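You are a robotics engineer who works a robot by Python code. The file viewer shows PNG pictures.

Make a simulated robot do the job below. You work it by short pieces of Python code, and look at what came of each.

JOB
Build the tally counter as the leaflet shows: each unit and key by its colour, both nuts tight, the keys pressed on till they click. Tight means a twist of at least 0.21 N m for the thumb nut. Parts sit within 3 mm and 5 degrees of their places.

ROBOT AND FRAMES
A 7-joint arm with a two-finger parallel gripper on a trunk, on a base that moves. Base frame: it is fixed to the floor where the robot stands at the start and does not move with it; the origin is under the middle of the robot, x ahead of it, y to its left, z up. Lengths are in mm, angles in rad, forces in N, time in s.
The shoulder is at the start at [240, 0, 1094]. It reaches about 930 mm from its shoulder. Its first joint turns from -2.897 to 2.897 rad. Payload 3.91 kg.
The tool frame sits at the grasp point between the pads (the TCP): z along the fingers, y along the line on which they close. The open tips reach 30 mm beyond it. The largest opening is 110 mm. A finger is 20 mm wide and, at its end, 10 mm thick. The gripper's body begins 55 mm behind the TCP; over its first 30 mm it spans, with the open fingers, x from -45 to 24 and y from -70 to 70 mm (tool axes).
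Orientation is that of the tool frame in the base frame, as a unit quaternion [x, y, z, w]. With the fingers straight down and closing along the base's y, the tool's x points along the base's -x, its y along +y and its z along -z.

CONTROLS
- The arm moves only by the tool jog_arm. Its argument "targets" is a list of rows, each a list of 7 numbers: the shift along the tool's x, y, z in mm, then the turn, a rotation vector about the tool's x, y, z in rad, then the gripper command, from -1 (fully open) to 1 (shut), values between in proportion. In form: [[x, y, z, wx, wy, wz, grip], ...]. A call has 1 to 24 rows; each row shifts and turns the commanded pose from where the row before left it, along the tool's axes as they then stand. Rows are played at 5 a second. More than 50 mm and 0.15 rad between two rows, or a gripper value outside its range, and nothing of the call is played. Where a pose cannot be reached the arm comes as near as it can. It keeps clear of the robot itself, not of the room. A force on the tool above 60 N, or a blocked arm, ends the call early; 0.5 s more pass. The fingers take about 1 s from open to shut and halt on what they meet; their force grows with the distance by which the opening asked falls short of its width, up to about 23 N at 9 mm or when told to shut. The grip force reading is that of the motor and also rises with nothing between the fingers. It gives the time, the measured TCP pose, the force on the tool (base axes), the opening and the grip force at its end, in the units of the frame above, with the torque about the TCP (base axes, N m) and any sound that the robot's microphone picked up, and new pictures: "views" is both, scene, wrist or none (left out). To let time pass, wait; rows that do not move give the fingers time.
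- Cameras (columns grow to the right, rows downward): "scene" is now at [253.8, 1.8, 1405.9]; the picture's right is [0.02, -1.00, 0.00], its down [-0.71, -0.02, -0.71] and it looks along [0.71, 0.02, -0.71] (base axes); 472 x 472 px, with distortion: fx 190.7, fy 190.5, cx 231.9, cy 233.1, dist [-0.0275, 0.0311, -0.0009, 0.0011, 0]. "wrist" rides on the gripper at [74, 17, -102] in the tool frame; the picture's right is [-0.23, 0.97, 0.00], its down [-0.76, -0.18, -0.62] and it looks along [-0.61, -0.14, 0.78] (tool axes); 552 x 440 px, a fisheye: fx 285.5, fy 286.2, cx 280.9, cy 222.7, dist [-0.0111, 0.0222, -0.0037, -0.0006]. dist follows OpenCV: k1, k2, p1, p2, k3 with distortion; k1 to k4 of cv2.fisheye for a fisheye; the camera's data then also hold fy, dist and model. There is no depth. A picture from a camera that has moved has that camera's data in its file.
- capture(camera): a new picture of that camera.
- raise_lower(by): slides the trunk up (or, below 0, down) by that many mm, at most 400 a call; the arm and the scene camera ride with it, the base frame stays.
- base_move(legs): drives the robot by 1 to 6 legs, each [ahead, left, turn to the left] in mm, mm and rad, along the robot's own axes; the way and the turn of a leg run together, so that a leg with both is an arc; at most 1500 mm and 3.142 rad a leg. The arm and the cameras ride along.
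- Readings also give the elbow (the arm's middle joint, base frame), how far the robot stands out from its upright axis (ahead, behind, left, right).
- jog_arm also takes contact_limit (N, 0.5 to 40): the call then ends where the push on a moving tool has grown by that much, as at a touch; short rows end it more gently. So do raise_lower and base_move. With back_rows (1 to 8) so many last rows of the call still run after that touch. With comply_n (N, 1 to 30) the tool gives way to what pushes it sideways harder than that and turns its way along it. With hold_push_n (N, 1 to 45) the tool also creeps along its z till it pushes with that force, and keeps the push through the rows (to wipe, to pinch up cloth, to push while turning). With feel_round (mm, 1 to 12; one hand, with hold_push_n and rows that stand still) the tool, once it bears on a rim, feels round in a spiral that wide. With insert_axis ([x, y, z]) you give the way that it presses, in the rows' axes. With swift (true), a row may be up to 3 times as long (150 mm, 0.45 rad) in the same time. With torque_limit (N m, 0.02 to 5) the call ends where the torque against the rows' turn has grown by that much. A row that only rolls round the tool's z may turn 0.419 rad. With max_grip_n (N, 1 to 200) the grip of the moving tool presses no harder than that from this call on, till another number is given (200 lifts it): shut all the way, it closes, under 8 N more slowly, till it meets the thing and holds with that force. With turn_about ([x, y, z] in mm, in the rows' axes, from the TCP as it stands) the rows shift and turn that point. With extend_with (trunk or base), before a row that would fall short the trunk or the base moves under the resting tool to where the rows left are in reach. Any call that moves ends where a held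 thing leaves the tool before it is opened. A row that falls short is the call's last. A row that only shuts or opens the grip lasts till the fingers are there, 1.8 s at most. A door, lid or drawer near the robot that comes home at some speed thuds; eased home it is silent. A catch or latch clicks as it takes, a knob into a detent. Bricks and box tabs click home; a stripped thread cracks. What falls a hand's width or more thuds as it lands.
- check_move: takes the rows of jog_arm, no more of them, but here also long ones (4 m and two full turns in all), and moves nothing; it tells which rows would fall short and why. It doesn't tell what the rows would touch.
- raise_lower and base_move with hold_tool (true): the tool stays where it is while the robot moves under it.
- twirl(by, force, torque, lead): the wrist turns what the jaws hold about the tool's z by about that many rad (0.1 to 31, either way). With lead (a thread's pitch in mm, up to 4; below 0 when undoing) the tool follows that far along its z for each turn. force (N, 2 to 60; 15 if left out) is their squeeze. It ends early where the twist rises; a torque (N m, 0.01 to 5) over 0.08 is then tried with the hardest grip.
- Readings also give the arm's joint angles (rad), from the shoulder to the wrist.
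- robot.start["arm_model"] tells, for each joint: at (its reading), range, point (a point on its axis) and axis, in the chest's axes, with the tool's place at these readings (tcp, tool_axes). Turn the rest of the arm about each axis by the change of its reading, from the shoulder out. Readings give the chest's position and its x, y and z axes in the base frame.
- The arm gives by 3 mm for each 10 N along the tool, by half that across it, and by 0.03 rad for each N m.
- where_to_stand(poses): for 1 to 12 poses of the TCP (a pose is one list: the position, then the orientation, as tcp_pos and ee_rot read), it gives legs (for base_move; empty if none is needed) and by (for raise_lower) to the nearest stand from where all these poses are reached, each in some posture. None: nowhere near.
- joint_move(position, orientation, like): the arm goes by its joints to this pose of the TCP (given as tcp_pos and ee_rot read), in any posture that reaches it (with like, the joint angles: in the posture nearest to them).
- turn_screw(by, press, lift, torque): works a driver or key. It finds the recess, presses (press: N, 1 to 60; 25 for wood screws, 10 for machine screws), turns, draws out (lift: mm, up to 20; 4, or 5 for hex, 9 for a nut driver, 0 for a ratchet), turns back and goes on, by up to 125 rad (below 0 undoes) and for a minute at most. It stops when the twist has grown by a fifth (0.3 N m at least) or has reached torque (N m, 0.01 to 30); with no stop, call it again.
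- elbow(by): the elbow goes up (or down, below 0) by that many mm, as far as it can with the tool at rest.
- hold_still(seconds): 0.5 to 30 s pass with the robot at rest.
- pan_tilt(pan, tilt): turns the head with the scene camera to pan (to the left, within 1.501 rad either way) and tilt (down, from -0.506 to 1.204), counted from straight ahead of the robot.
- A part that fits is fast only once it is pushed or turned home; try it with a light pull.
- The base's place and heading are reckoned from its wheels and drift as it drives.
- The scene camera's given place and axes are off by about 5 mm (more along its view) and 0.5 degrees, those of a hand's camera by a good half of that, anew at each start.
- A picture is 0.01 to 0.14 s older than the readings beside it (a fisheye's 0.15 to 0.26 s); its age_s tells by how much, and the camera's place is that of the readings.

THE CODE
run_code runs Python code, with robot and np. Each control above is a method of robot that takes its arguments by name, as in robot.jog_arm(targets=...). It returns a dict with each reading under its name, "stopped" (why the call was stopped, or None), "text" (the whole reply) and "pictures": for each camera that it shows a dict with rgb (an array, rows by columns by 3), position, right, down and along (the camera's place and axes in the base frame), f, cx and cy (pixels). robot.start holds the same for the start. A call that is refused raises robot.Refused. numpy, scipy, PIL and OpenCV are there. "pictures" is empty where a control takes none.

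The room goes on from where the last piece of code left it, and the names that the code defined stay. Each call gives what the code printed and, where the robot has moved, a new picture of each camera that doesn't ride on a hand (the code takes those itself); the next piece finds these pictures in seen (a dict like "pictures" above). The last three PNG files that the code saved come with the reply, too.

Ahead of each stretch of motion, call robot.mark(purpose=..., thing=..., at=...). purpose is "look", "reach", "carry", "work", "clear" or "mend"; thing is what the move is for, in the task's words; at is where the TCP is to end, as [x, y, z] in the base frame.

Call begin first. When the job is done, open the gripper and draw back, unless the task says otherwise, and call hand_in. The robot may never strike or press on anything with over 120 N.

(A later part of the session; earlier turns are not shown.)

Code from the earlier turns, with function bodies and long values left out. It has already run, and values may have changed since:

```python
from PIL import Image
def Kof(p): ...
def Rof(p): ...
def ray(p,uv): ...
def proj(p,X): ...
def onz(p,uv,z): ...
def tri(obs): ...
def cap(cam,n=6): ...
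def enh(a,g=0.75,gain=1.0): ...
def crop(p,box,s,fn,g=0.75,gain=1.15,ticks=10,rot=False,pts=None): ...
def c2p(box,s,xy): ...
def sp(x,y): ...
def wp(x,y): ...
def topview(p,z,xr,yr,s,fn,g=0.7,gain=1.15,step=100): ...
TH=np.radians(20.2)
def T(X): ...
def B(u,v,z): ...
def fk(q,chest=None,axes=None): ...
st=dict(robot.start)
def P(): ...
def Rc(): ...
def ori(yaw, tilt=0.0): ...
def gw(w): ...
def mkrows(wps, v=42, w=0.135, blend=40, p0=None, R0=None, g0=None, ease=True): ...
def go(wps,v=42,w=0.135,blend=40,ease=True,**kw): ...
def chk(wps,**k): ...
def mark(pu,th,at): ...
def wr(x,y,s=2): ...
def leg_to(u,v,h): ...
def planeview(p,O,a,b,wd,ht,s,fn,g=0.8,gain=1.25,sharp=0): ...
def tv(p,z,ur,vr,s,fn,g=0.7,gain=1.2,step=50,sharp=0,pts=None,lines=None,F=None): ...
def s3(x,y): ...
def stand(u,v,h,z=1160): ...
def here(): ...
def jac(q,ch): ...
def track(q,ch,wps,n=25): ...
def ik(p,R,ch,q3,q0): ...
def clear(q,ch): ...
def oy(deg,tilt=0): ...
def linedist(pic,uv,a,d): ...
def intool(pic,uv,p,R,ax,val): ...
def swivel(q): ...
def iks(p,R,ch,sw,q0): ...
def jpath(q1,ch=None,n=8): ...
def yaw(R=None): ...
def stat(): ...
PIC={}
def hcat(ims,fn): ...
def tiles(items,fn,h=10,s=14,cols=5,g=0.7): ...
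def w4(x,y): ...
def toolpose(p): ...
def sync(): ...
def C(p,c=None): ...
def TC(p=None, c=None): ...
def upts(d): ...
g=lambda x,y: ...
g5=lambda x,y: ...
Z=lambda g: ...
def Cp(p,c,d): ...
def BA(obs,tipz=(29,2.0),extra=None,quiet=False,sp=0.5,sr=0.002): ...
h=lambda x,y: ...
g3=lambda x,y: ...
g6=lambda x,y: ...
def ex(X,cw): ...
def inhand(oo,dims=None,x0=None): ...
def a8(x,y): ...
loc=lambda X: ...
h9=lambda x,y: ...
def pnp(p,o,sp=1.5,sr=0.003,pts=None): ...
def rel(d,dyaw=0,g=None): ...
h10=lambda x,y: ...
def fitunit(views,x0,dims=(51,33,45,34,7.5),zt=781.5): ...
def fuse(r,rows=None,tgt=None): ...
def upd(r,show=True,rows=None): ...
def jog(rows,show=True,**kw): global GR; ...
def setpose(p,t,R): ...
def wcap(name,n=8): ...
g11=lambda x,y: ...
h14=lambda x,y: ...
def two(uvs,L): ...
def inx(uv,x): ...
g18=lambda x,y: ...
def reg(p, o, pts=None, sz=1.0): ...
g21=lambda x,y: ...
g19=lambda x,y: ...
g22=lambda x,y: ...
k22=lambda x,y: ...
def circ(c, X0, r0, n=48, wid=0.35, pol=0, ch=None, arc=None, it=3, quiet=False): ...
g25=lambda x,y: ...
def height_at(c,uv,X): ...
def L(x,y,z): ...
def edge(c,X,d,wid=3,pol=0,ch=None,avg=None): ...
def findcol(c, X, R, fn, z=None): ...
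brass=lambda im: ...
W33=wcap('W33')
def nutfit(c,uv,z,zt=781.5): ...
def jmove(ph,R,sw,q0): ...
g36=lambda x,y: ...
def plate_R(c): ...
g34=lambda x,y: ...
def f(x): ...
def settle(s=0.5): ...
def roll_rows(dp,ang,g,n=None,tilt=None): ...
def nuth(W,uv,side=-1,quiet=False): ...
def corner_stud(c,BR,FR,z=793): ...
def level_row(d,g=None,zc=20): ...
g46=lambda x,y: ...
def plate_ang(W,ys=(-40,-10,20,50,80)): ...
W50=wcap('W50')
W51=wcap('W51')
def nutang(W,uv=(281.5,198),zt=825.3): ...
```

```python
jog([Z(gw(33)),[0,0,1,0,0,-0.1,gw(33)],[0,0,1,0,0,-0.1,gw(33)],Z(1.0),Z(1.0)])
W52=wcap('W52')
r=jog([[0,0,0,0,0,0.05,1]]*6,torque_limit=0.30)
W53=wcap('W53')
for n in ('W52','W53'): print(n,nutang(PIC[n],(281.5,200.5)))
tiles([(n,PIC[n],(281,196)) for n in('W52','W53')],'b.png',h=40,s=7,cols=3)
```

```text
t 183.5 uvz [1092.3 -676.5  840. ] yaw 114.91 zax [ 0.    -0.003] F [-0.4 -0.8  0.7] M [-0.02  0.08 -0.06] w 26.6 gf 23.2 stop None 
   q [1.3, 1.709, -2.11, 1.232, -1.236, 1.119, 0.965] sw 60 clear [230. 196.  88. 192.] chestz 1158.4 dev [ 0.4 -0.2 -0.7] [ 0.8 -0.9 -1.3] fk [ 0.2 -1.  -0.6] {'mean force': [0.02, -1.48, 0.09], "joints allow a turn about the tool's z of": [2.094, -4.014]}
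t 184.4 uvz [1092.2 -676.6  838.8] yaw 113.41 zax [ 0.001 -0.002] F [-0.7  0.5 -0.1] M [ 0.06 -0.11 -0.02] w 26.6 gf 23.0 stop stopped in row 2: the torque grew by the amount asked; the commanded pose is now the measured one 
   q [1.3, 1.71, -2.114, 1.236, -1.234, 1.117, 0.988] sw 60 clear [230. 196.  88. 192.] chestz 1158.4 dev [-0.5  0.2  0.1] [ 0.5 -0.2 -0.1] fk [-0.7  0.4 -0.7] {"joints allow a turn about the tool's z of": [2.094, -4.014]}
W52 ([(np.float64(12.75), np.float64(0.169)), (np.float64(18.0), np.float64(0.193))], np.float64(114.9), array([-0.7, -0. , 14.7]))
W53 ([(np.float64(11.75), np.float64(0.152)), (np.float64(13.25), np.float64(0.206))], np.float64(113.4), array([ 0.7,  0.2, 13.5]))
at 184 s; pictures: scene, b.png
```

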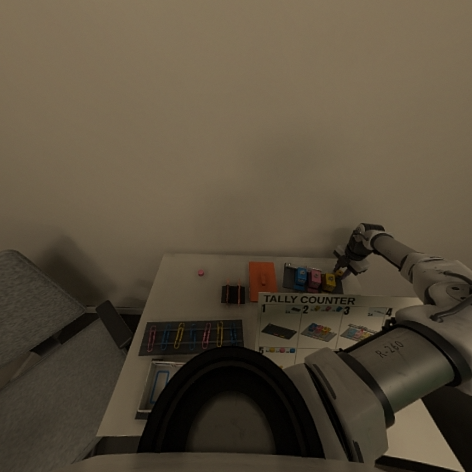

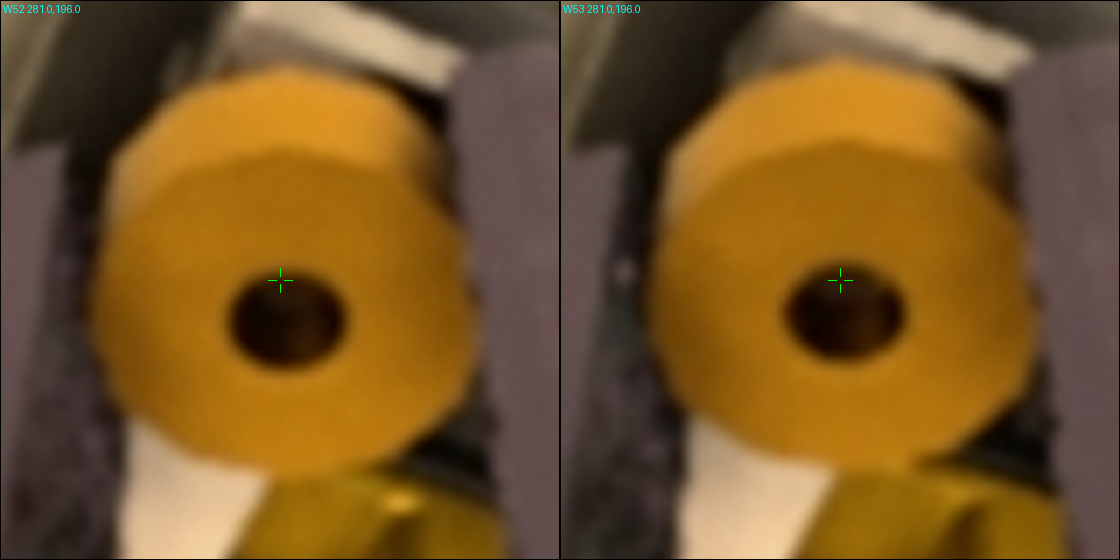

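```python
r=jog([[0,0,0,0,0,0.115,1]]*5)
W54=wcap('W54')
r=jog([Z(gw(36)),Z(gw(36))])
W55=wcap('W55')
for n in ('W54','W55'): print(n,nutang(PIC[n],(281.5,200.5)))
tiles([(n,PIC[n],(281,196)) for n in('W53','W55')],'b.png',h=40,s=7,cols=3)
hcat([tv(C(W),793,(960,1220),(-780,-460),2.2,None,step=20) for W in (W53,W55)],'a.png')
```

```text
t 185.8 uvz [1092.  -676.6  839.2] yaw 80.87 zax [ 0.001 -0.004] F [ 0.4 -1.   0.6] M [-0.01  0.04  0.29] w 26.6 gf 22.8 stop None 
   q [1.281, 1.74, -2.164, 1.237, -1.182, 1.086, 1.543] sw 56 clear [234. 200.  94. 192.] chestz 1158.4 dev [-0.5  0.7 -0.2] [ 0.2 -0.8  0.9] fk [-0.1  0.5 -0.3] {"joints allow a turn about the tool's z of": [1.571, -4.538]}
t 186.7 uvz [1092.1 -676.5  839.6] yaw 80.69 zax [ 0.001 -0.004] F [-0.9  0.4  0.1] M [ 0.02 -0.01 -0.03] w 35.6 gf 0.0 stop None 
   q [1.281, 1.74, -2.164, 1.237, -1.182, 1.086, 1.552] sw 56 clear [234. 200.  94. 192.] chestz 1158.4 dev [-0.1  1.4  0.5] [ 0.1 -0.9  0.4] fk [-0.1  0.3 -0.6] {'mean force': [0.18, -0.11, -0.07], "joints allow a turn about the tool's z of": [1.571, -4.538]}
W54 ([(np.float64(9.25), np.float64(0.105)), (np.float64(12.75), np.float64(0.13))], np.float64(80.9), array([ 0.6, -0. , 14. ]))
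W55 ([(np.float64(11.75), np.float64(0.072)), (np.float64(11.25), np.float64(0.111))], np.float64(80.7), array([ 0.4, -0.1, 14.3]))
at 187 s; pictures: scene, b.png, a.png
```

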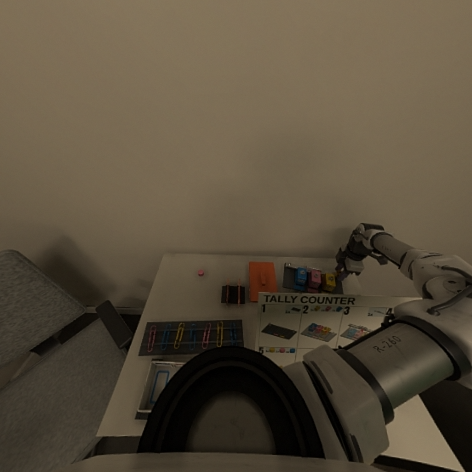

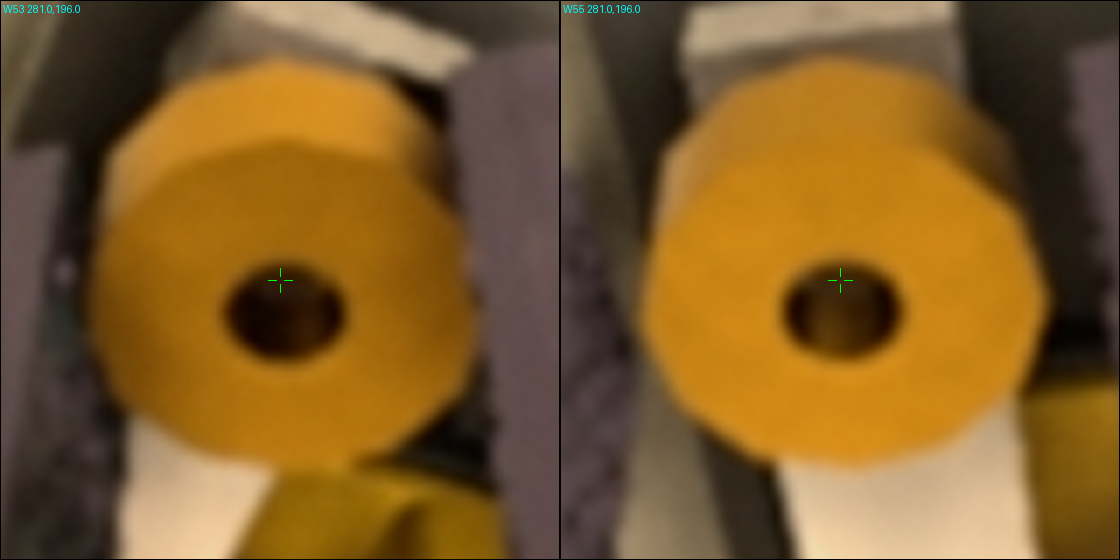

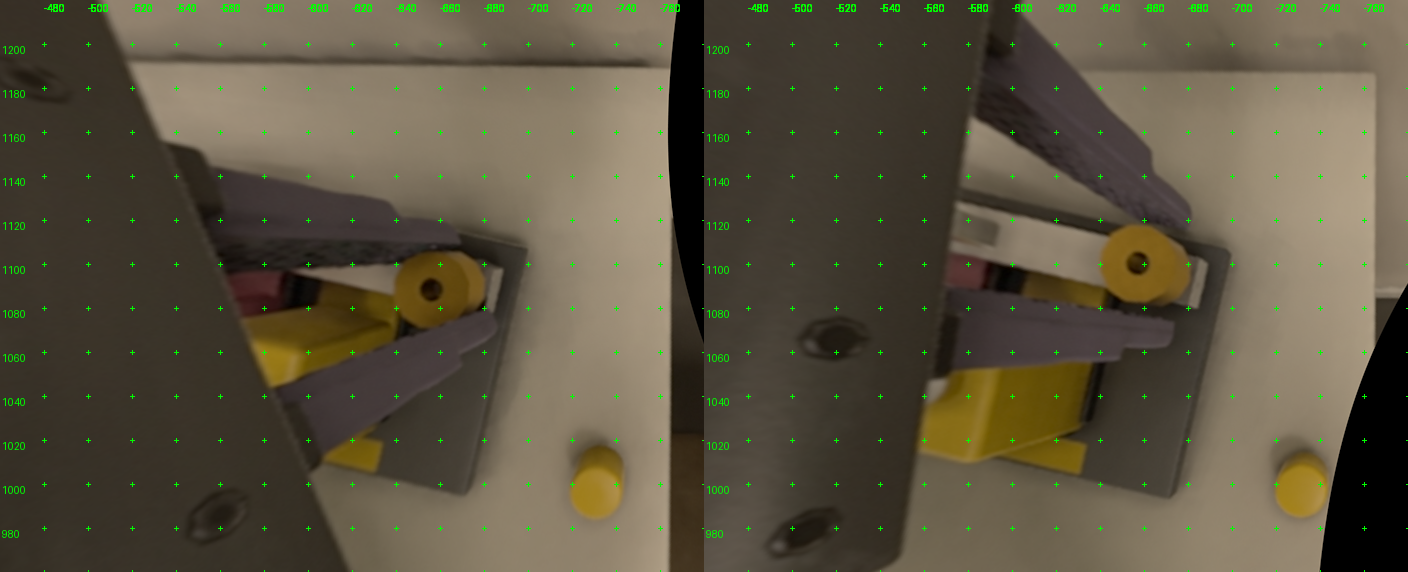

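```python
p=P(); mark('clear','first thumb nut',p+[0,0,70])
N2=B(678,-319.5,798)
wps=[(p+[0,0,70],),(B(1040,-520,965),oy(160),gw(44)),(B(980,-215,1010),oy(-120))]
Q=track(st['joint angles'],here(),wps,n=3)
for q in Q: print(q,round(swivel(q)),clear(q,here()))
chk(wps,w=0.148)
mark('reach','second thumb nut',[N2[0],N2[1],813])
go(wps,w=0.148,blend=35)
x,y,hd=st['robot x, y, heading']; c0=T([x,y,0]); print(c0)
cl=[clear(st['joint angles'],stand(c0[0]-d,c0[1],hd-TH,1159)) for d in (0,50,100,150,200)]; print(cl)
assert np.min(cl)>85 and not st['stopped']
chk([(B(678+300,-319,870),oy(-50)),(B(678+300,-319,813),)])
r=upd(robot.base_move(legs=[[-300,0,0]]))
W56=wcap('W56')
X,dm=findcol(C(W56),N2,35,brass); print(T(X),dm)
crop(W56,(0,0,552,440),2,'a.png',rot=True)
```

```text
[ 1.293  1.778 -2.144  1.258 -1.164  1.113  1.552] 56 [247. 214. 111. 192.]
[ 1.304  1.815 -2.124  1.273 -1.144  1.141  1.55 ] 56 [259. 228. 127. 192.]
[ 1.314  1.85  -2.102  1.284 -1.123  1.17   1.546] 56 [268. 241. 144. 192.]
[ 1.391  1.918 -2.035  1.522 -1.17   1.154  1.245] 57 [281. 276. 156. 175.]
[ 1.451  1.965 -1.957  1.72  -1.207  1.158  0.934] 59 [284. 303. 166. 157.]
[ 1.496  1.996 -1.87   1.891 -1.231  1.176  0.619] 61 [286. 322. 175. 140.]
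[ 1.464  2.035 -1.769  2.126 -1.253  1.175  0.443] 61 [286. 329. 183. 120.]
[ 1.342  2.05  -1.666  2.284 -1.251  1.197  0.285] 63 [283. 316. 189. 100.]
[ 1.117  2.047 -1.583  2.354 -1.228  1.233  0.136] 64 [270. 294. 208. 124.]
22 rows: every row is in reach
t 191.6 uvz [ 979.5 -214.9 1009.6] yaw -120.18 zax [ 0.001 -0.005] F [-0.5  1.2 -0.4] M [ 0.01 -0.03 -0.01] w 43.5 gf 0.0 stop None 
   q [1.11, 1.883, -1.52, 2.358, -1.316, 1.391, 0.197] sw 74 clear [244. 241. 197. 124.] chestz 1158.4 dev [ 0.1  0.6 -0.1] [-0.5 -0.5 -0.3] fk [-0.2  0.  -1.1] {"joints allow a turn about the tool's z of": [2.793, -3.142]}
[ 407.118 -251.443    0.   ]
[array([244., 241., 198., 123.]), array([274., 260., 189.,  98.]), array([304., 286., 193.,  93.]), array([339., 318., 207., 103.]), array([377., 354., 230., 128.])]
12 rows: every row is in reach
t 193.9 uvz [ 678.8 -215.6 1009.4] yaw -120.1 zax [ 0.    -0.005] F [-0.2  0.4 -0.4] M [-0.01 -0.03 -0.02] w 43.5 gf 0.0 stop None 
   q [1.11, 1.881, -1.52, 2.358, -1.316, 1.391, 0.197] sw 74 clear [460. 434. 297. 202.] chestz 1158.7 dev [-0.8 -0.5  0.4] [ 0.7  0.5 -0.4] fk [ 0.1 -0.2 -0.6] {}
[ 681.484 -311.645  798.   ] 26.306001075107577
at 194 s; pictures: scene, a.png
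```

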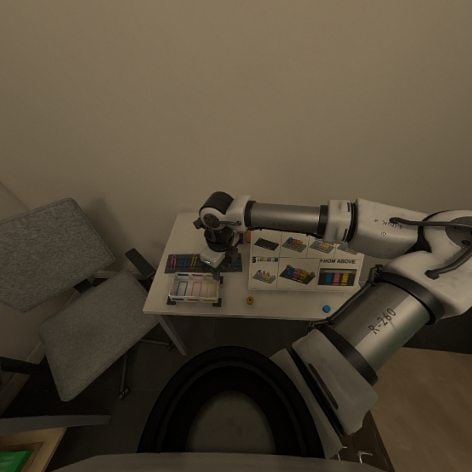

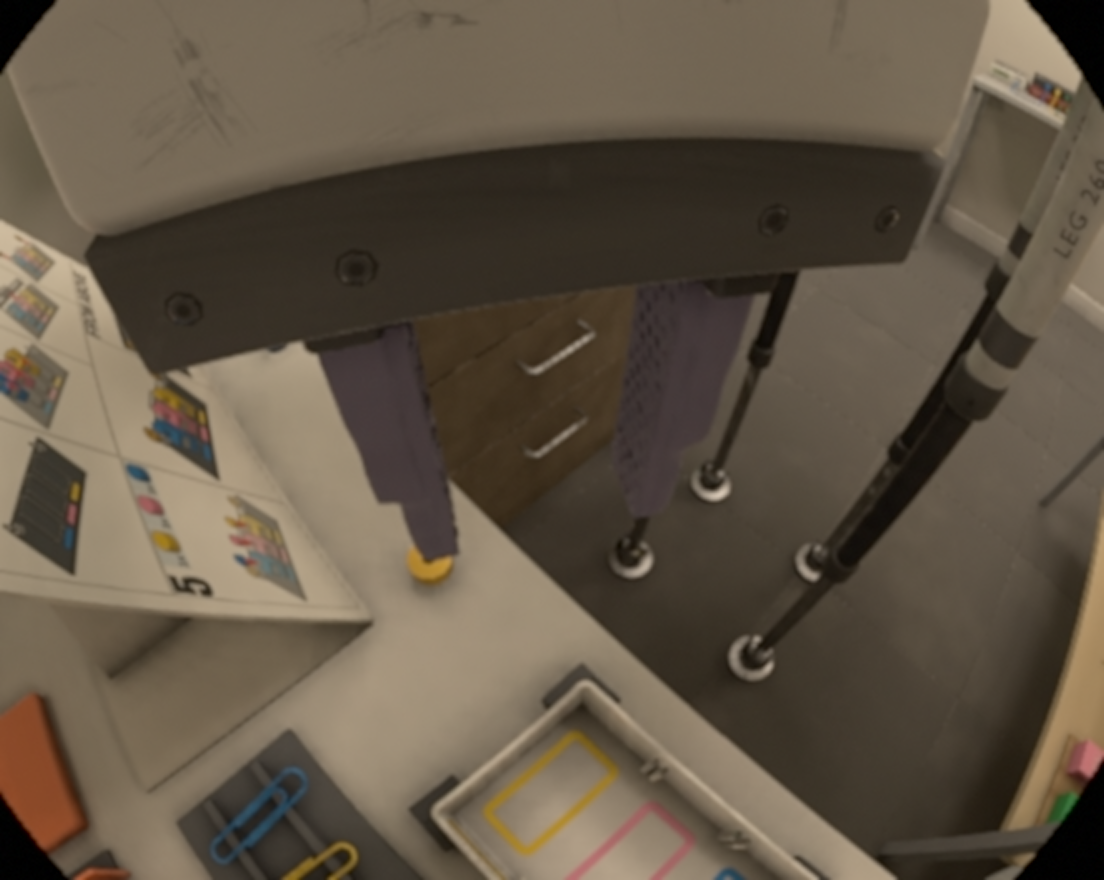

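```python
def gos(wps,**kw):
    k={a:kw.pop(a) for a in('v','w','blend') if a in kw}; rows=mkrows(wps,**k); rows=rows+[Z(rows[-1][6])]
    for i in range(0,len(rows),24):
        r=jog(rows[i:i+24],**kw)
        if r['stopped']: print(r['text']); break
    return r
print(T(onz(C(W56),wr(374,624),782)),T(onz(C(W33),wr(563,428),782)))
gos([(B(680,-318,862),oy(-50))])
W57=wcap('W57')
X,dm=findcol(C(W57),B(680,-318,798),28,brass); print(T(X),dm)
crop(W57,(0,0,552,440),2,'a.png',rot=True)
crop(W57,(230,105,330,205),10,'b.png',g=0.8,gain=1.2)
```

```text
[ 728.868 -311.528  782.   ] [ 732.014 -312.816  782.   ]
t 196.5 uvz [ 680.4 -318.2  860.8] yaw -49.88 zax [-0.004  0.001] F [-0.1  1.2 -0.1] M [ 0.03 -0.02  0.03] w 43.5 gf 0.0 stop None 
   q [1.307, 1.693, -1.918, 2.309, -1.714, 1.232, -1.253] sw 75 clear [479. 445. 203. 105.] chestz 1158.6 dev [ 0.2 -0.3 -0.6] [ 0.1  0.2 -0.1] fk [ 1.2 -0.5  0.4] {"joints allow a turn about the tool's z of": [4.538, -1.745]}
[ 679.437 -315.833  798.   ] 29.824771196785452
at 197 s; pictures: scene, a.png, b.png
```

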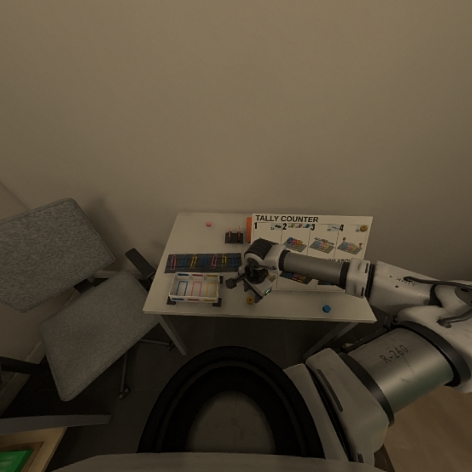

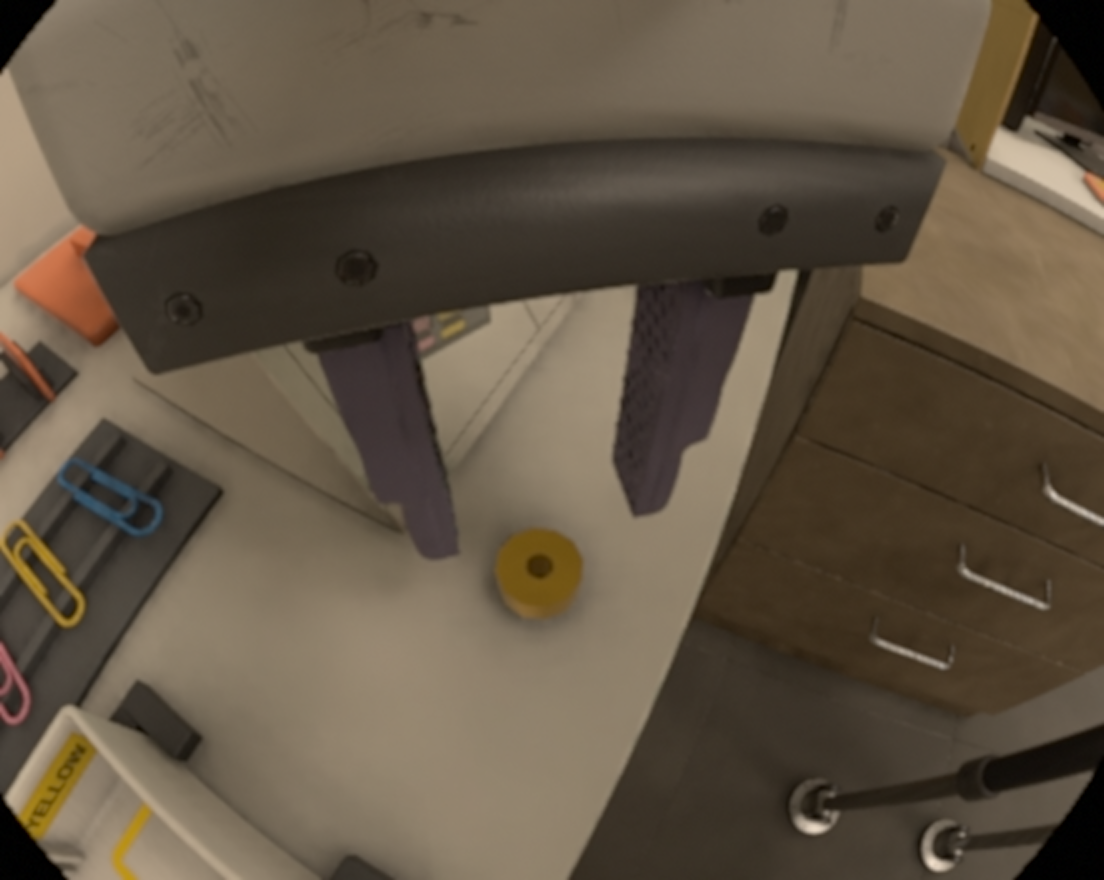

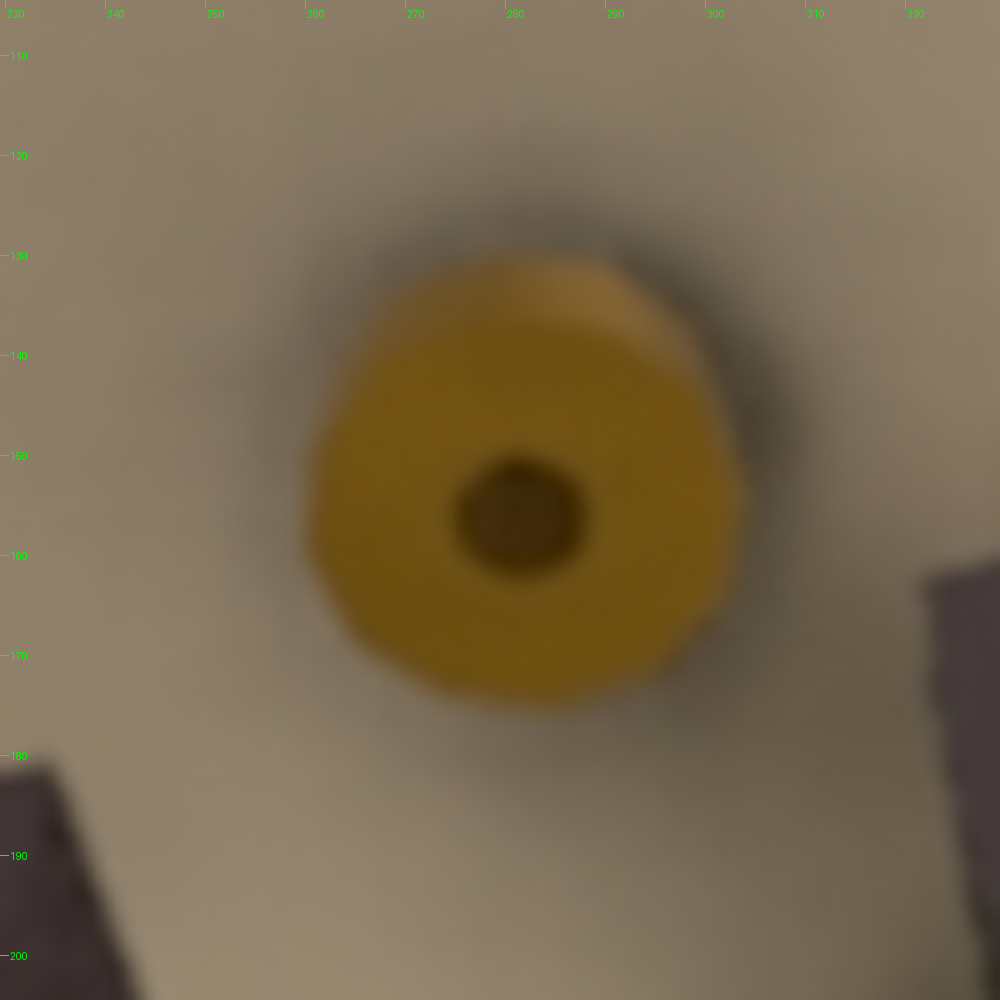

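```python
X,vert=nutfit(C(W57),(281.7,156.3),797.7)
yw=-50+((vert+15-90+50+15)%30-15); print(yw)
r=jog(mkrows([([X[0],X[1],813.5],oy(yw))],v=20)+[Z(1.0)])
W58=wcap('W58')
t_=TC(W58); hh=circ(t_,[0,0,P()[2]-797.7],4.2,pol=1,wid=0.4,ch=(1,1,0)); print('in hand',hh[0],hh[1])
assert 25.5<st['gripper_width']<28
SL=L(34.6,98.2,801)
mark('carry','second thumb nut',SL+[0,0,47])
p=P()
go([(p+[0,0,70],),(B(725,-215,1010),oy(-40))],blend=35)
assert not st['stopped']
r=upd(robot.base_move(legs=[[320,-12,0]]))
W59=wcap('W59'); print(T(onz(C(W59),proj(C(W59),findcol(C(W59),B(1094,-115,794),30,lambda im:im[...,0]>1.45*im[...,1])[0]),794)))
crop(W59,(0,0,552,440),2,'a.png',rot=True)
for sw in (50,60,70,80,90):
    for yw in (5,-112):
        q=iks(SL+[0,0,40],oy(yw),here(),sw,[1.1,1.8,-2.1,1.6,-1.3,1.1,-2.8 if yw>-50 else -1]); print(sw,yw,q,clear(q,here()))
```

```text
z 797.7 hole [ 679.878 -317.61   797.7  ] 4.08 R 13.41 off [ 0.24  -0.009] amp 0.11 vertex dir 5.1 near foot 11.4
-39.89175820904032
t 198.9 uvz [ 679.5 -317.6  813.6] yaw -39.86 zax [ 0.001 -0.001] F [0.4 0.7 0.1] M [ 0.02  0.   -0.02] w 26.6 gf 23.3 stop None 
   q [1.271, 1.623, -2.037, 2.265, -1.843, 1.183, -1.398] sw 75 clear [457. 423. 183.  83.] chestz 1160.0 dev [-0.2  0.3 -0.2] [-0.5 -0.2  0.3] fk [-0.5  0.5 -0.5] {"joints allow a turn about the tool's z of": [4.712, -1.571]}
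in hand [-0.344 -0.233 15.866] 4.084646827515603
t 201.0 uvz [ 725.3 -215.  1010.5] yaw -39.97 zax [ 0.001 -0.001] F [ 0.5 -0.4 -0.3] M [-0.01  0.01  0.  ] w 26.6 gf 22.9 stop None 
   q [1.04, 1.873, -1.56, 2.211, -1.323, 1.401, -1.281] sw 75 clear [441. 416. 266. 168.] chestz 1160.0 dev [0.6 0.9 0.9] [-0.3 -0.8 -0.5] fk [-0.4  0.1 -0.3] {"joints allow a turn about the tool's z of": [4.363, -1.745]}
t 203.4 uvz [1047.1 -222.2 1009.5] yaw -40.01 zax [ 0.002 -0.003] F [-0.3  0.  -0.9] M [0.   0.01 0.02] w 26.6 gf 23.1 stop None 
   q [1.04, 1.871, -1.56, 2.211, -1.323, 1.401, -1.281] sw 75 clear [224. 229. 218. 171.] chestz 1160.3 dev [ 0.5 -0.4  0.6] [-0.5  0.4 -0.6] fk [-0.9  1.4  0.3] {}
[1096.565 -112.42   794.   ]
50 5 [ 1.111  1.9   -2.229  1.673 -1.234  0.916 -2.885] [237. 222. 153. 235.]
50 -112 [ 1.111  1.9   -2.229  1.672 -1.233  0.916 -0.843] [237. 222. 153. 235.]
60 5 [ 1.186  1.792 -2.092  1.673 -1.374  1.041 -2.844] [222. 195. 131. 235.]
60 -112 [ 1.186  1.792 -2.092  1.672 -1.374  1.041 -0.802] [222. 195. 131. 235.]
70 5 [ 1.244  1.676 -1.965  1.673 -1.5    1.169 -2.825] [196. 167. 104. 235.]
70 -112 [ 1.244  1.676 -1.965  1.672 -1.5    1.169 -0.782] [196. 167. 104. 235.]
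80 5 [ 1.286  1.554 -1.846  1.673 -1.617  1.298 -2.823] [173. 143.  74. 235.]
80 -112 [ 1.286  1.554 -1.846  1.672 -1.617  1.298 -0.781] [173. 143.  74. 235.]
90 5 [ 1.314  1.427 -1.731  1.673 -1.732  1.427 -2.837] [156. 124.  42. 235.]
90 -112 [ 1.314  1.427 -1.731  1.672 -1.732  1.427 -0.794] [156. 124.  42. 235.]
at 203 s; pictures: scene, a.png
```

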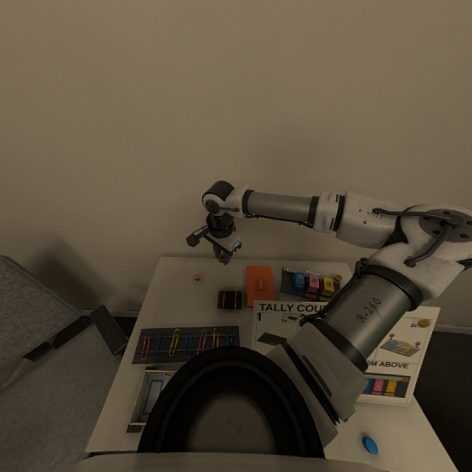

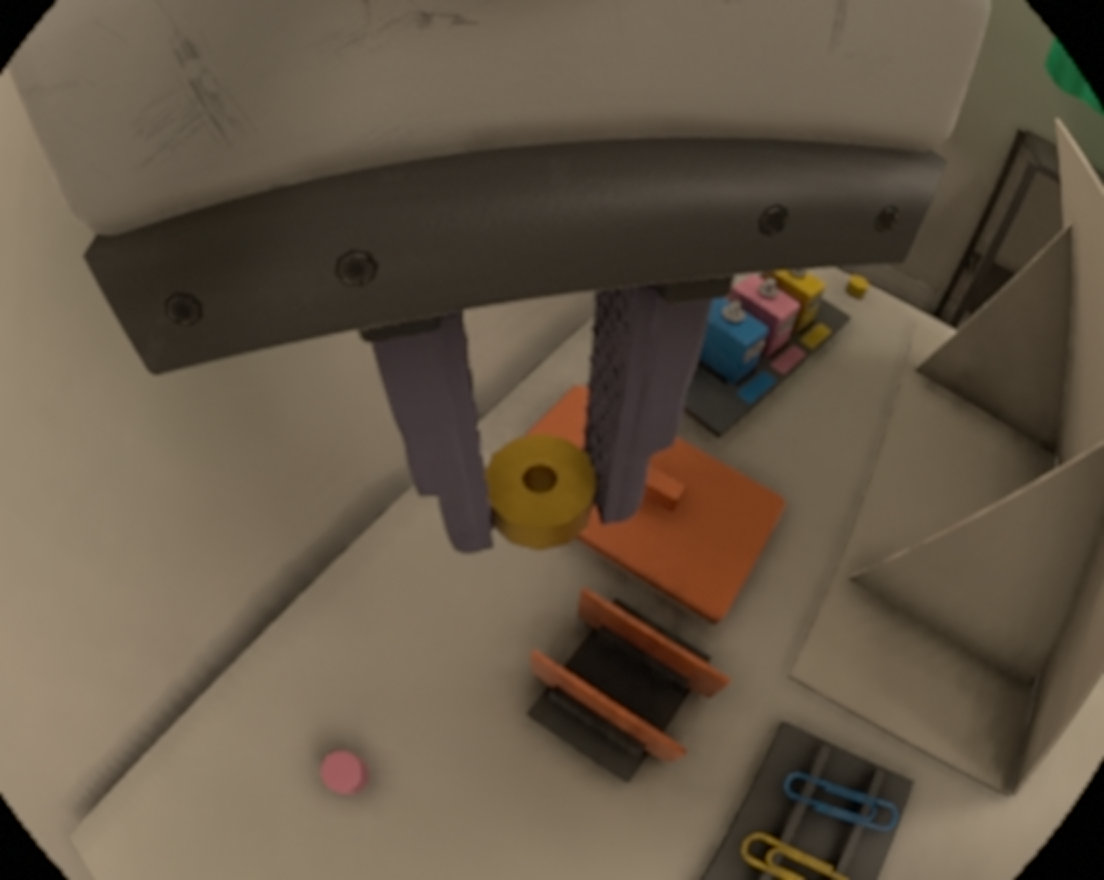

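```python
import inspect
here()
```

```text
at 203 s; pictures: none, as the robot has not moved
```

```python
print(T(P()),yaw(),st['joint angles'],T(here()[0]))
print(T(SL))
ph=B(1134,-485,900)
q1=iks(ph,oy(5),here(),60,[1.19,1.8,-2.1,1.67,-1.37,1.04,-2.84]); print(q1)
jpath(q1)
print([ (j['range']) for j in robot.start['arm_model']['joints']] if 'joints' in robot.start['arm_model'] else robot.start['arm_model'])
S=cap('scene'); Image.fromarray(np.asarray(S['rgb']).astype(np.uint8)).resize((944,944),Image.BICUBIC).save('s.png')
```

```text
[1047.079 -222.2   1009.523] -40.008971570467786 [1.04, 1.871, -1.56, 2.211, -1.323, 1.401, -1.281] [ 565.454 -258.979 1160.3  ]
[1134.796 -487.706  801.   ]
[ 1.223  1.884 -2.01   1.719 -1.294  1.109 -2.858]
[ 1.04   1.871 -1.56   2.211 -1.323  1.401 -1.281] tcp [1046. -221. 1010.] tilt 0 elb [ 873. -534. 1267.] [224. 229. 218. 171.] 75
[ 1.063  1.873 -1.616  2.149 -1.319  1.365 -1.478] tcp [1065. -242.  997.] tilt 1 elb [ 867. -539. 1266.] [227. 228. 214. 179.] 74
[ 1.086  1.874 -1.672  2.088 -1.316  1.328 -1.675] tcp [1082. -267.  983.] tilt 2 elb [ 860. -544. 1264.] [229. 228. 209. 188.] 72
[ 1.109  1.876 -1.729  2.026 -1.312  1.292 -1.872] tcp [1098. -296.  969.] tilt 3 elb [ 854. -549. 1263.] [232. 228. 204. 200.] 70
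[ 1.132  1.877 -1.785  1.965 -1.308  1.255 -2.07 ] tcp [1111. -328.  955.] tilt 3 elb [ 847. -554. 1262.] [235. 228. 198. 214.] 69
[ 1.155  1.879 -1.841  1.903 -1.305  1.219 -2.267] tcp [1122. -363.  940.] tilt 3 elb [ 840. -559. 1260.] [238. 228. 191. 224.] 67
[ 1.178  1.881 -1.897  1.842 -1.301  1.182 -2.464] tcp [1130. -401.  926.] tilt 2 elb [ 833. -563. 1259.] [241. 229. 184. 232.] 65
[ 1.2    1.882 -1.953  1.78  -1.297  1.146 -2.661] tcp [1134. -442.  913.] tilt 1 elb [ 825. -568. 1258.] [244. 230. 176. 235.] 62
[ 1.223  1.884 -2.01   1.719 -1.294  1.109 -2.858] tcp [1134. -485.  900.] tilt 0 elb [ 817. -572. 1257.] [247. 232. 168. 234.] 60
{'at': [1.54357, 1.66522, -1.12713, 1.97152, -1.29608, 1.93557, -2.64156], 'range': [[-2.86234, 2.86234], [-1.15192, 2.16421], [-2.56563, 2.56563], [0.03491, 2.56563], [-2.86234, 2.86234], [-2.00713, 2.00713], [-3.00197, 3.00197]], 'point': [[100.0, 0.0, 100.0], [100.0, 0.0, 0.0], [102.9, -107.5, 10.2], [141.6, -356.0, 49.0], [249.3, -335.8, 99.0], [449.9, -226.1, 186.4], [449.9, -226.1, 116.4]], 'axis': [[0.0, 0.0, -1.0], [-0.9996, -0.0272, 0.0], [0.027, -0.9952, 0.0942], [-0.4315, 0.0734, 0.8991], [0.8197, 0.448, 0.3568], [-0.4796, 0.8775, 0.0], [0.0001, 0.0, -1.0]], 'slides': [False, False, False, False, False, False, False], 'tcp': [450.0, -226.1, -18.6], 'tool_axes': [[-1.0, -0.0001, -0.0001], [-0.0001, 1.0, 0.0], [0.0001, 0.0, -1.0]]}
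at 203 s; pictures: s.png
```

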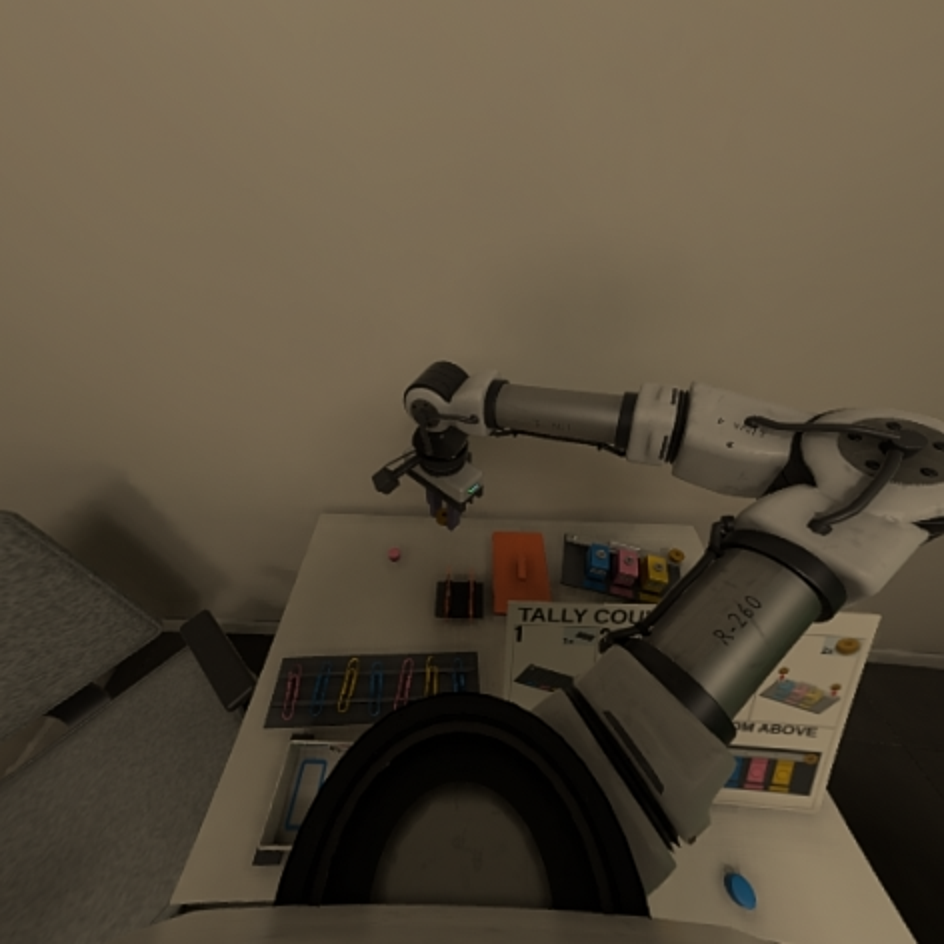

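```python
mark('carry','second thumb nut',B(1135,-486,848))
jmove(ph,oy(5),60,q1)
settle()
W=wcap('W60'); c=C(W)
crop(W,(0,0,552,440),2,'w.png',rot=True,pts=proj(c,np.array([SL*[1,1,0]+[0,0,820]])))
tv(c,820,(1085,1185),(-540,-440),8,'t.png',step=10)
```

```text
t 205.7 uvz [1135.  -485.   899.6] yaw 5.06 zax [0.001 0.002] F [-0.2 -0.6 -0.2] M [0.   0.03 0.  ] w 26.6 gf 23.0 stop None 
   q [1.23, 1.869, -1.997, 1.723, -1.311, 1.121, -2.852] sw 61 clear [246. 229. 166. 234.] chestz 1161.6 dev [-0.4  0.1  0.3] [ 0.4 -0.1 -0.3] fk [-1.1  0.2  0.3] {}
t 206.2 uvz [1135.1 -484.4  899.7] yaw 5.06 zax [0.001 0.   ] F [ 0.4  0.6 -0.3] M [-0.02  0.01  0.02] w 26.6 gf 23.3 stop None 
   q [1.229, 1.871, -1.997, 1.723, -1.311, 1.121, -2.85] sw 61 clear [246. 230. 166. 234.] chestz 1161.6 dev [-0.5  1.2  0.2] [ 0.5 -0.2 -0. ] fk [-0.7 -0.4  0.9] {'mean force': [-0.11, 0.34, -0.38]}
at 206 s; pictures: scene, w.png, t.png
```

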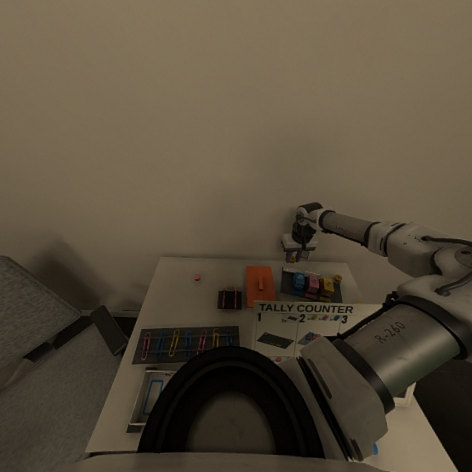

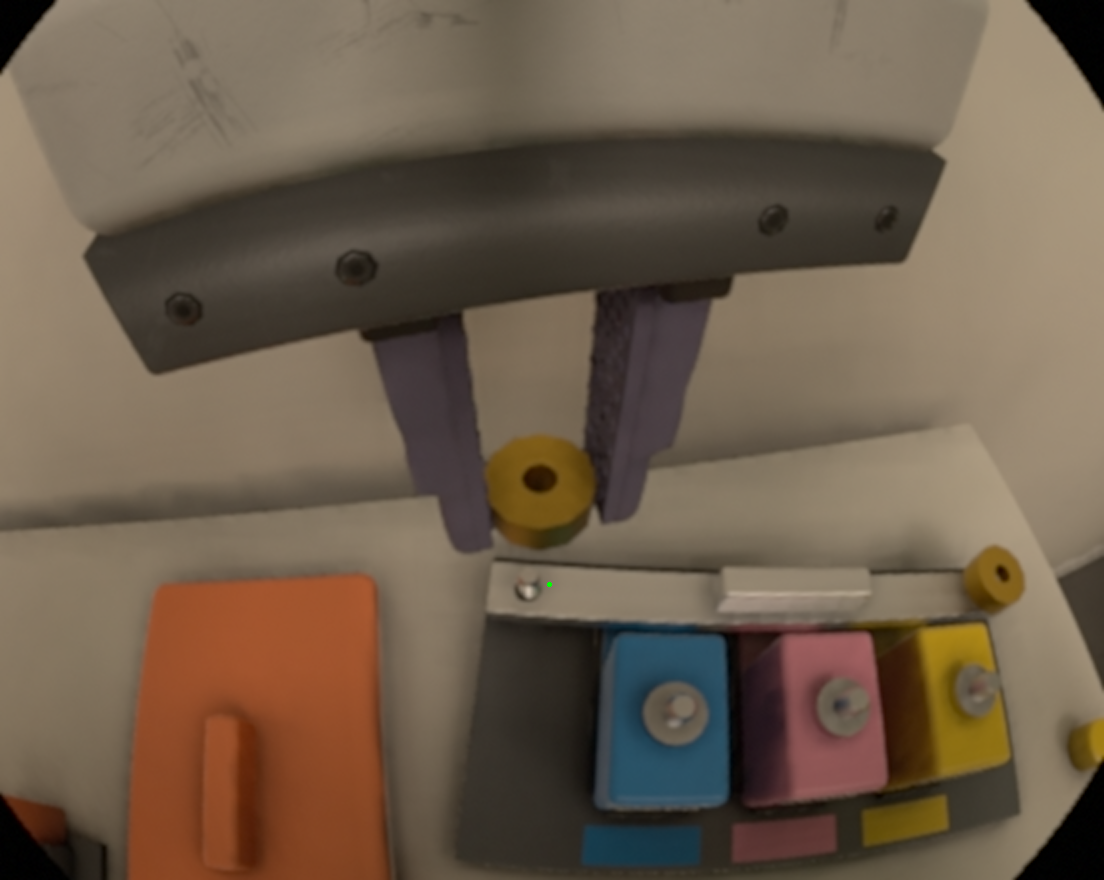

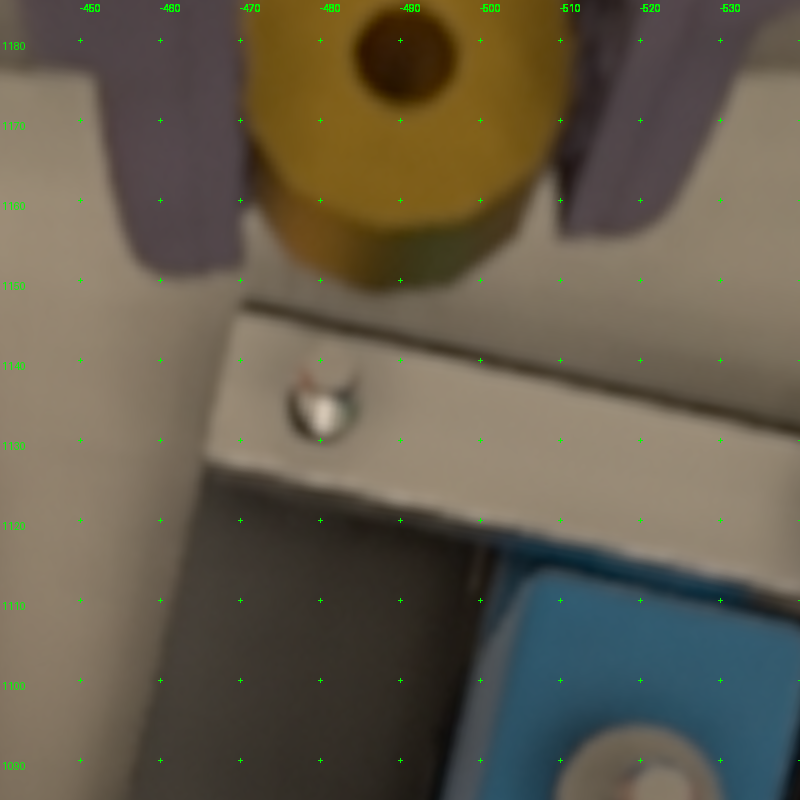

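```python
X1,r1,e_,p1=circ(c,B(1139.2,-481.1,820),3.1,wid=0.3); print(T(X1),r1,e_)
h0=onz(c,proj(c,B(1133.8,-480.3,820)),807.7); print(T(h0))
X2,r2,e_,p2=circ(c,h0,4.5,wid=0.25,pol=1); print(T(X2),r2,e_)
a=tv(c,820,(1125,1150),(-494,-469),24,None,step=5,g=1.2,gain=1.5,sharp=1.5,pts=[T(X1)[:2]])
b=tv(c,807.7,(1125,1150),(-494,-469),24,None,step=5,g=1.2,gain=1.5,sharp=1.5,pts=[T(X2)[:2]])
hcat([a,b],'t.png')
# nut in hand
tc=TC(W); Xn,rn,en,pn=circ(tc,[0,0,15.9],4.0,pol=1); print(Xn,rn,en)
# plate corners
for nm,xy in dict(FL=(455,860),BL=(493,561)).items(): print(nm,T(onz(c,wr(*xy),793)),loc(onz(c,wr(*xy),793)))
print(loc(X1),loc(X2))
```

```text
[1139.002 -481.204  820.   ] 2.6577037408083872 0.15444310962020613
[1138.957 -480.75   807.7  ]
[1139.186 -480.884  807.7  ] 4.852856841021405 0.09476489510280395
(ims, fn)
[-0.388 -0.24  15.9  ] 4.129725014920652 0.03996405657286184
FL [1047.089 -443.415  793.   ] [-60.7 122. ]
BL [1159.559 -469.109  793.   ] [ 54.6 121.8]
[ 37.3 105.5] [ 37.4 105.8]
at 206 s; pictures: t.png
```

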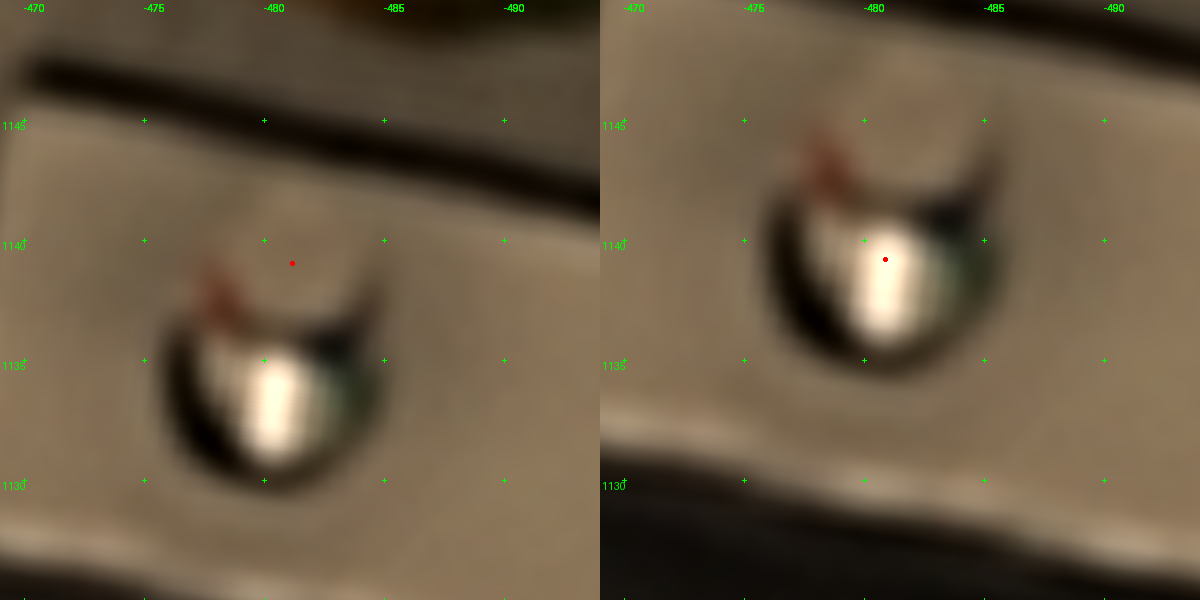

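```python
SL2=B(1139.0,-481.05,820)
tgt=SL2-oy(5).apply([-0.39,-0.24,0]); 
gos([(np.r_[tgt[:2],875],oy(5),1),(np.r_[tgt[:2],857],oy(5),1)],v=20,blend=10)
W=wcap('W61'); c=C(W); crop(W,(220,140,350,250),7,'w.png',rot=True)
d=tgt-P(); print(T(d))
rows=[rel([d[0],d[1],-2])]+[rel([0,0,-1.5])]*9
r=jog(rows,contact_limit=4); print(r['text'])
W=wcap('W62'); c=C(W); crop(W,(220,140,350,250),7,'w2.png',rot=True)
```

```text
t 207.3 uvz [1138.3 -481.2  857.3] yaw 5.0 zax [ 0.001 -0.   ] F [ 0.7 -0.1 -0.4] M [ 0.01 -0.    0.01] w 26.6 gf 22.8 stop None 
   q [1.192, 1.801, -2.054, 1.689, -1.374, 1.075, -2.827] sw 61 clear [226. 200. 140. 238.] chestz 1161.6 dev [-0.1 -0.5  0.8] [-0.8 -0.7  0.2] fk [-0.1 -0.7  0.1] {"joints allow a turn about the tool's z of": [6.109, -0.175]}
[  0.28    0.4   -37.322]
t 210.0 uvz [1138.9 -480.9  845.6] yaw 5.05 zax [ 0.    -0.001] F [-0.3 -1.5  1. ] M [-0.02 -0.02  0.01] w 26.6 gf 23.1 stop stopped in row 10: the force on the tool changed by as much as was asked; the commanded pose now lies on the row's line, as far along as the tool got 
   q [1.183, 1.78, -2.07, 1.677, -1.391, 1.061, -2.824] sw 61 clear [219. 192. 132. 238.] chestz 1161.6 dev [0.6 0.5 0.6] [-0.6 -0.5 -0.6] fk [-0.2 -0.7 -0.8] {"joints allow a turn about the tool's z of": [5.934, -0.175]}
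time_s: 210.0
tcp_pos: [1234.5, -58.7, 845.0]
ee_rot: [-0.219, 0.976, -0.001, 0.0]
wrist_force: [0.2, -1.5, 1.0]
wrist_torque: [-0.01, -0.03, 0.01]
gripper_width: 26.6
grasp_force: 23.1
joint angles: [1.183, 1.78, -2.07, 1.677, -1.391, 1.061, -2.824]
elbow: [981.3, -250.9, 1221.2]
joints allow a turn about the tool's z of: [5.934, -0.175]
trunk travel left (down, up): [-676.0, 6.0]
robot x, y, heading: [491.0, -98.8, 0.362]
stands out: [759.0, 340.0, 340.0, 390.0]
chest position: [621.3, -48.4, 1161.6]
chest axes: [[0.9346, 0.3558, 0.0], [-0.3558, 0.9346, 0.0], [0.0, 0.0, 1.0]]
head pan, tilt: [0.021, 0.785]
stopped in row 10: the force on the tool changed by as much as was asked; the commanded pose now lies on the row's line, as far along as the tool got
at 210 s; pictures: scene, w.png, w2.png
```

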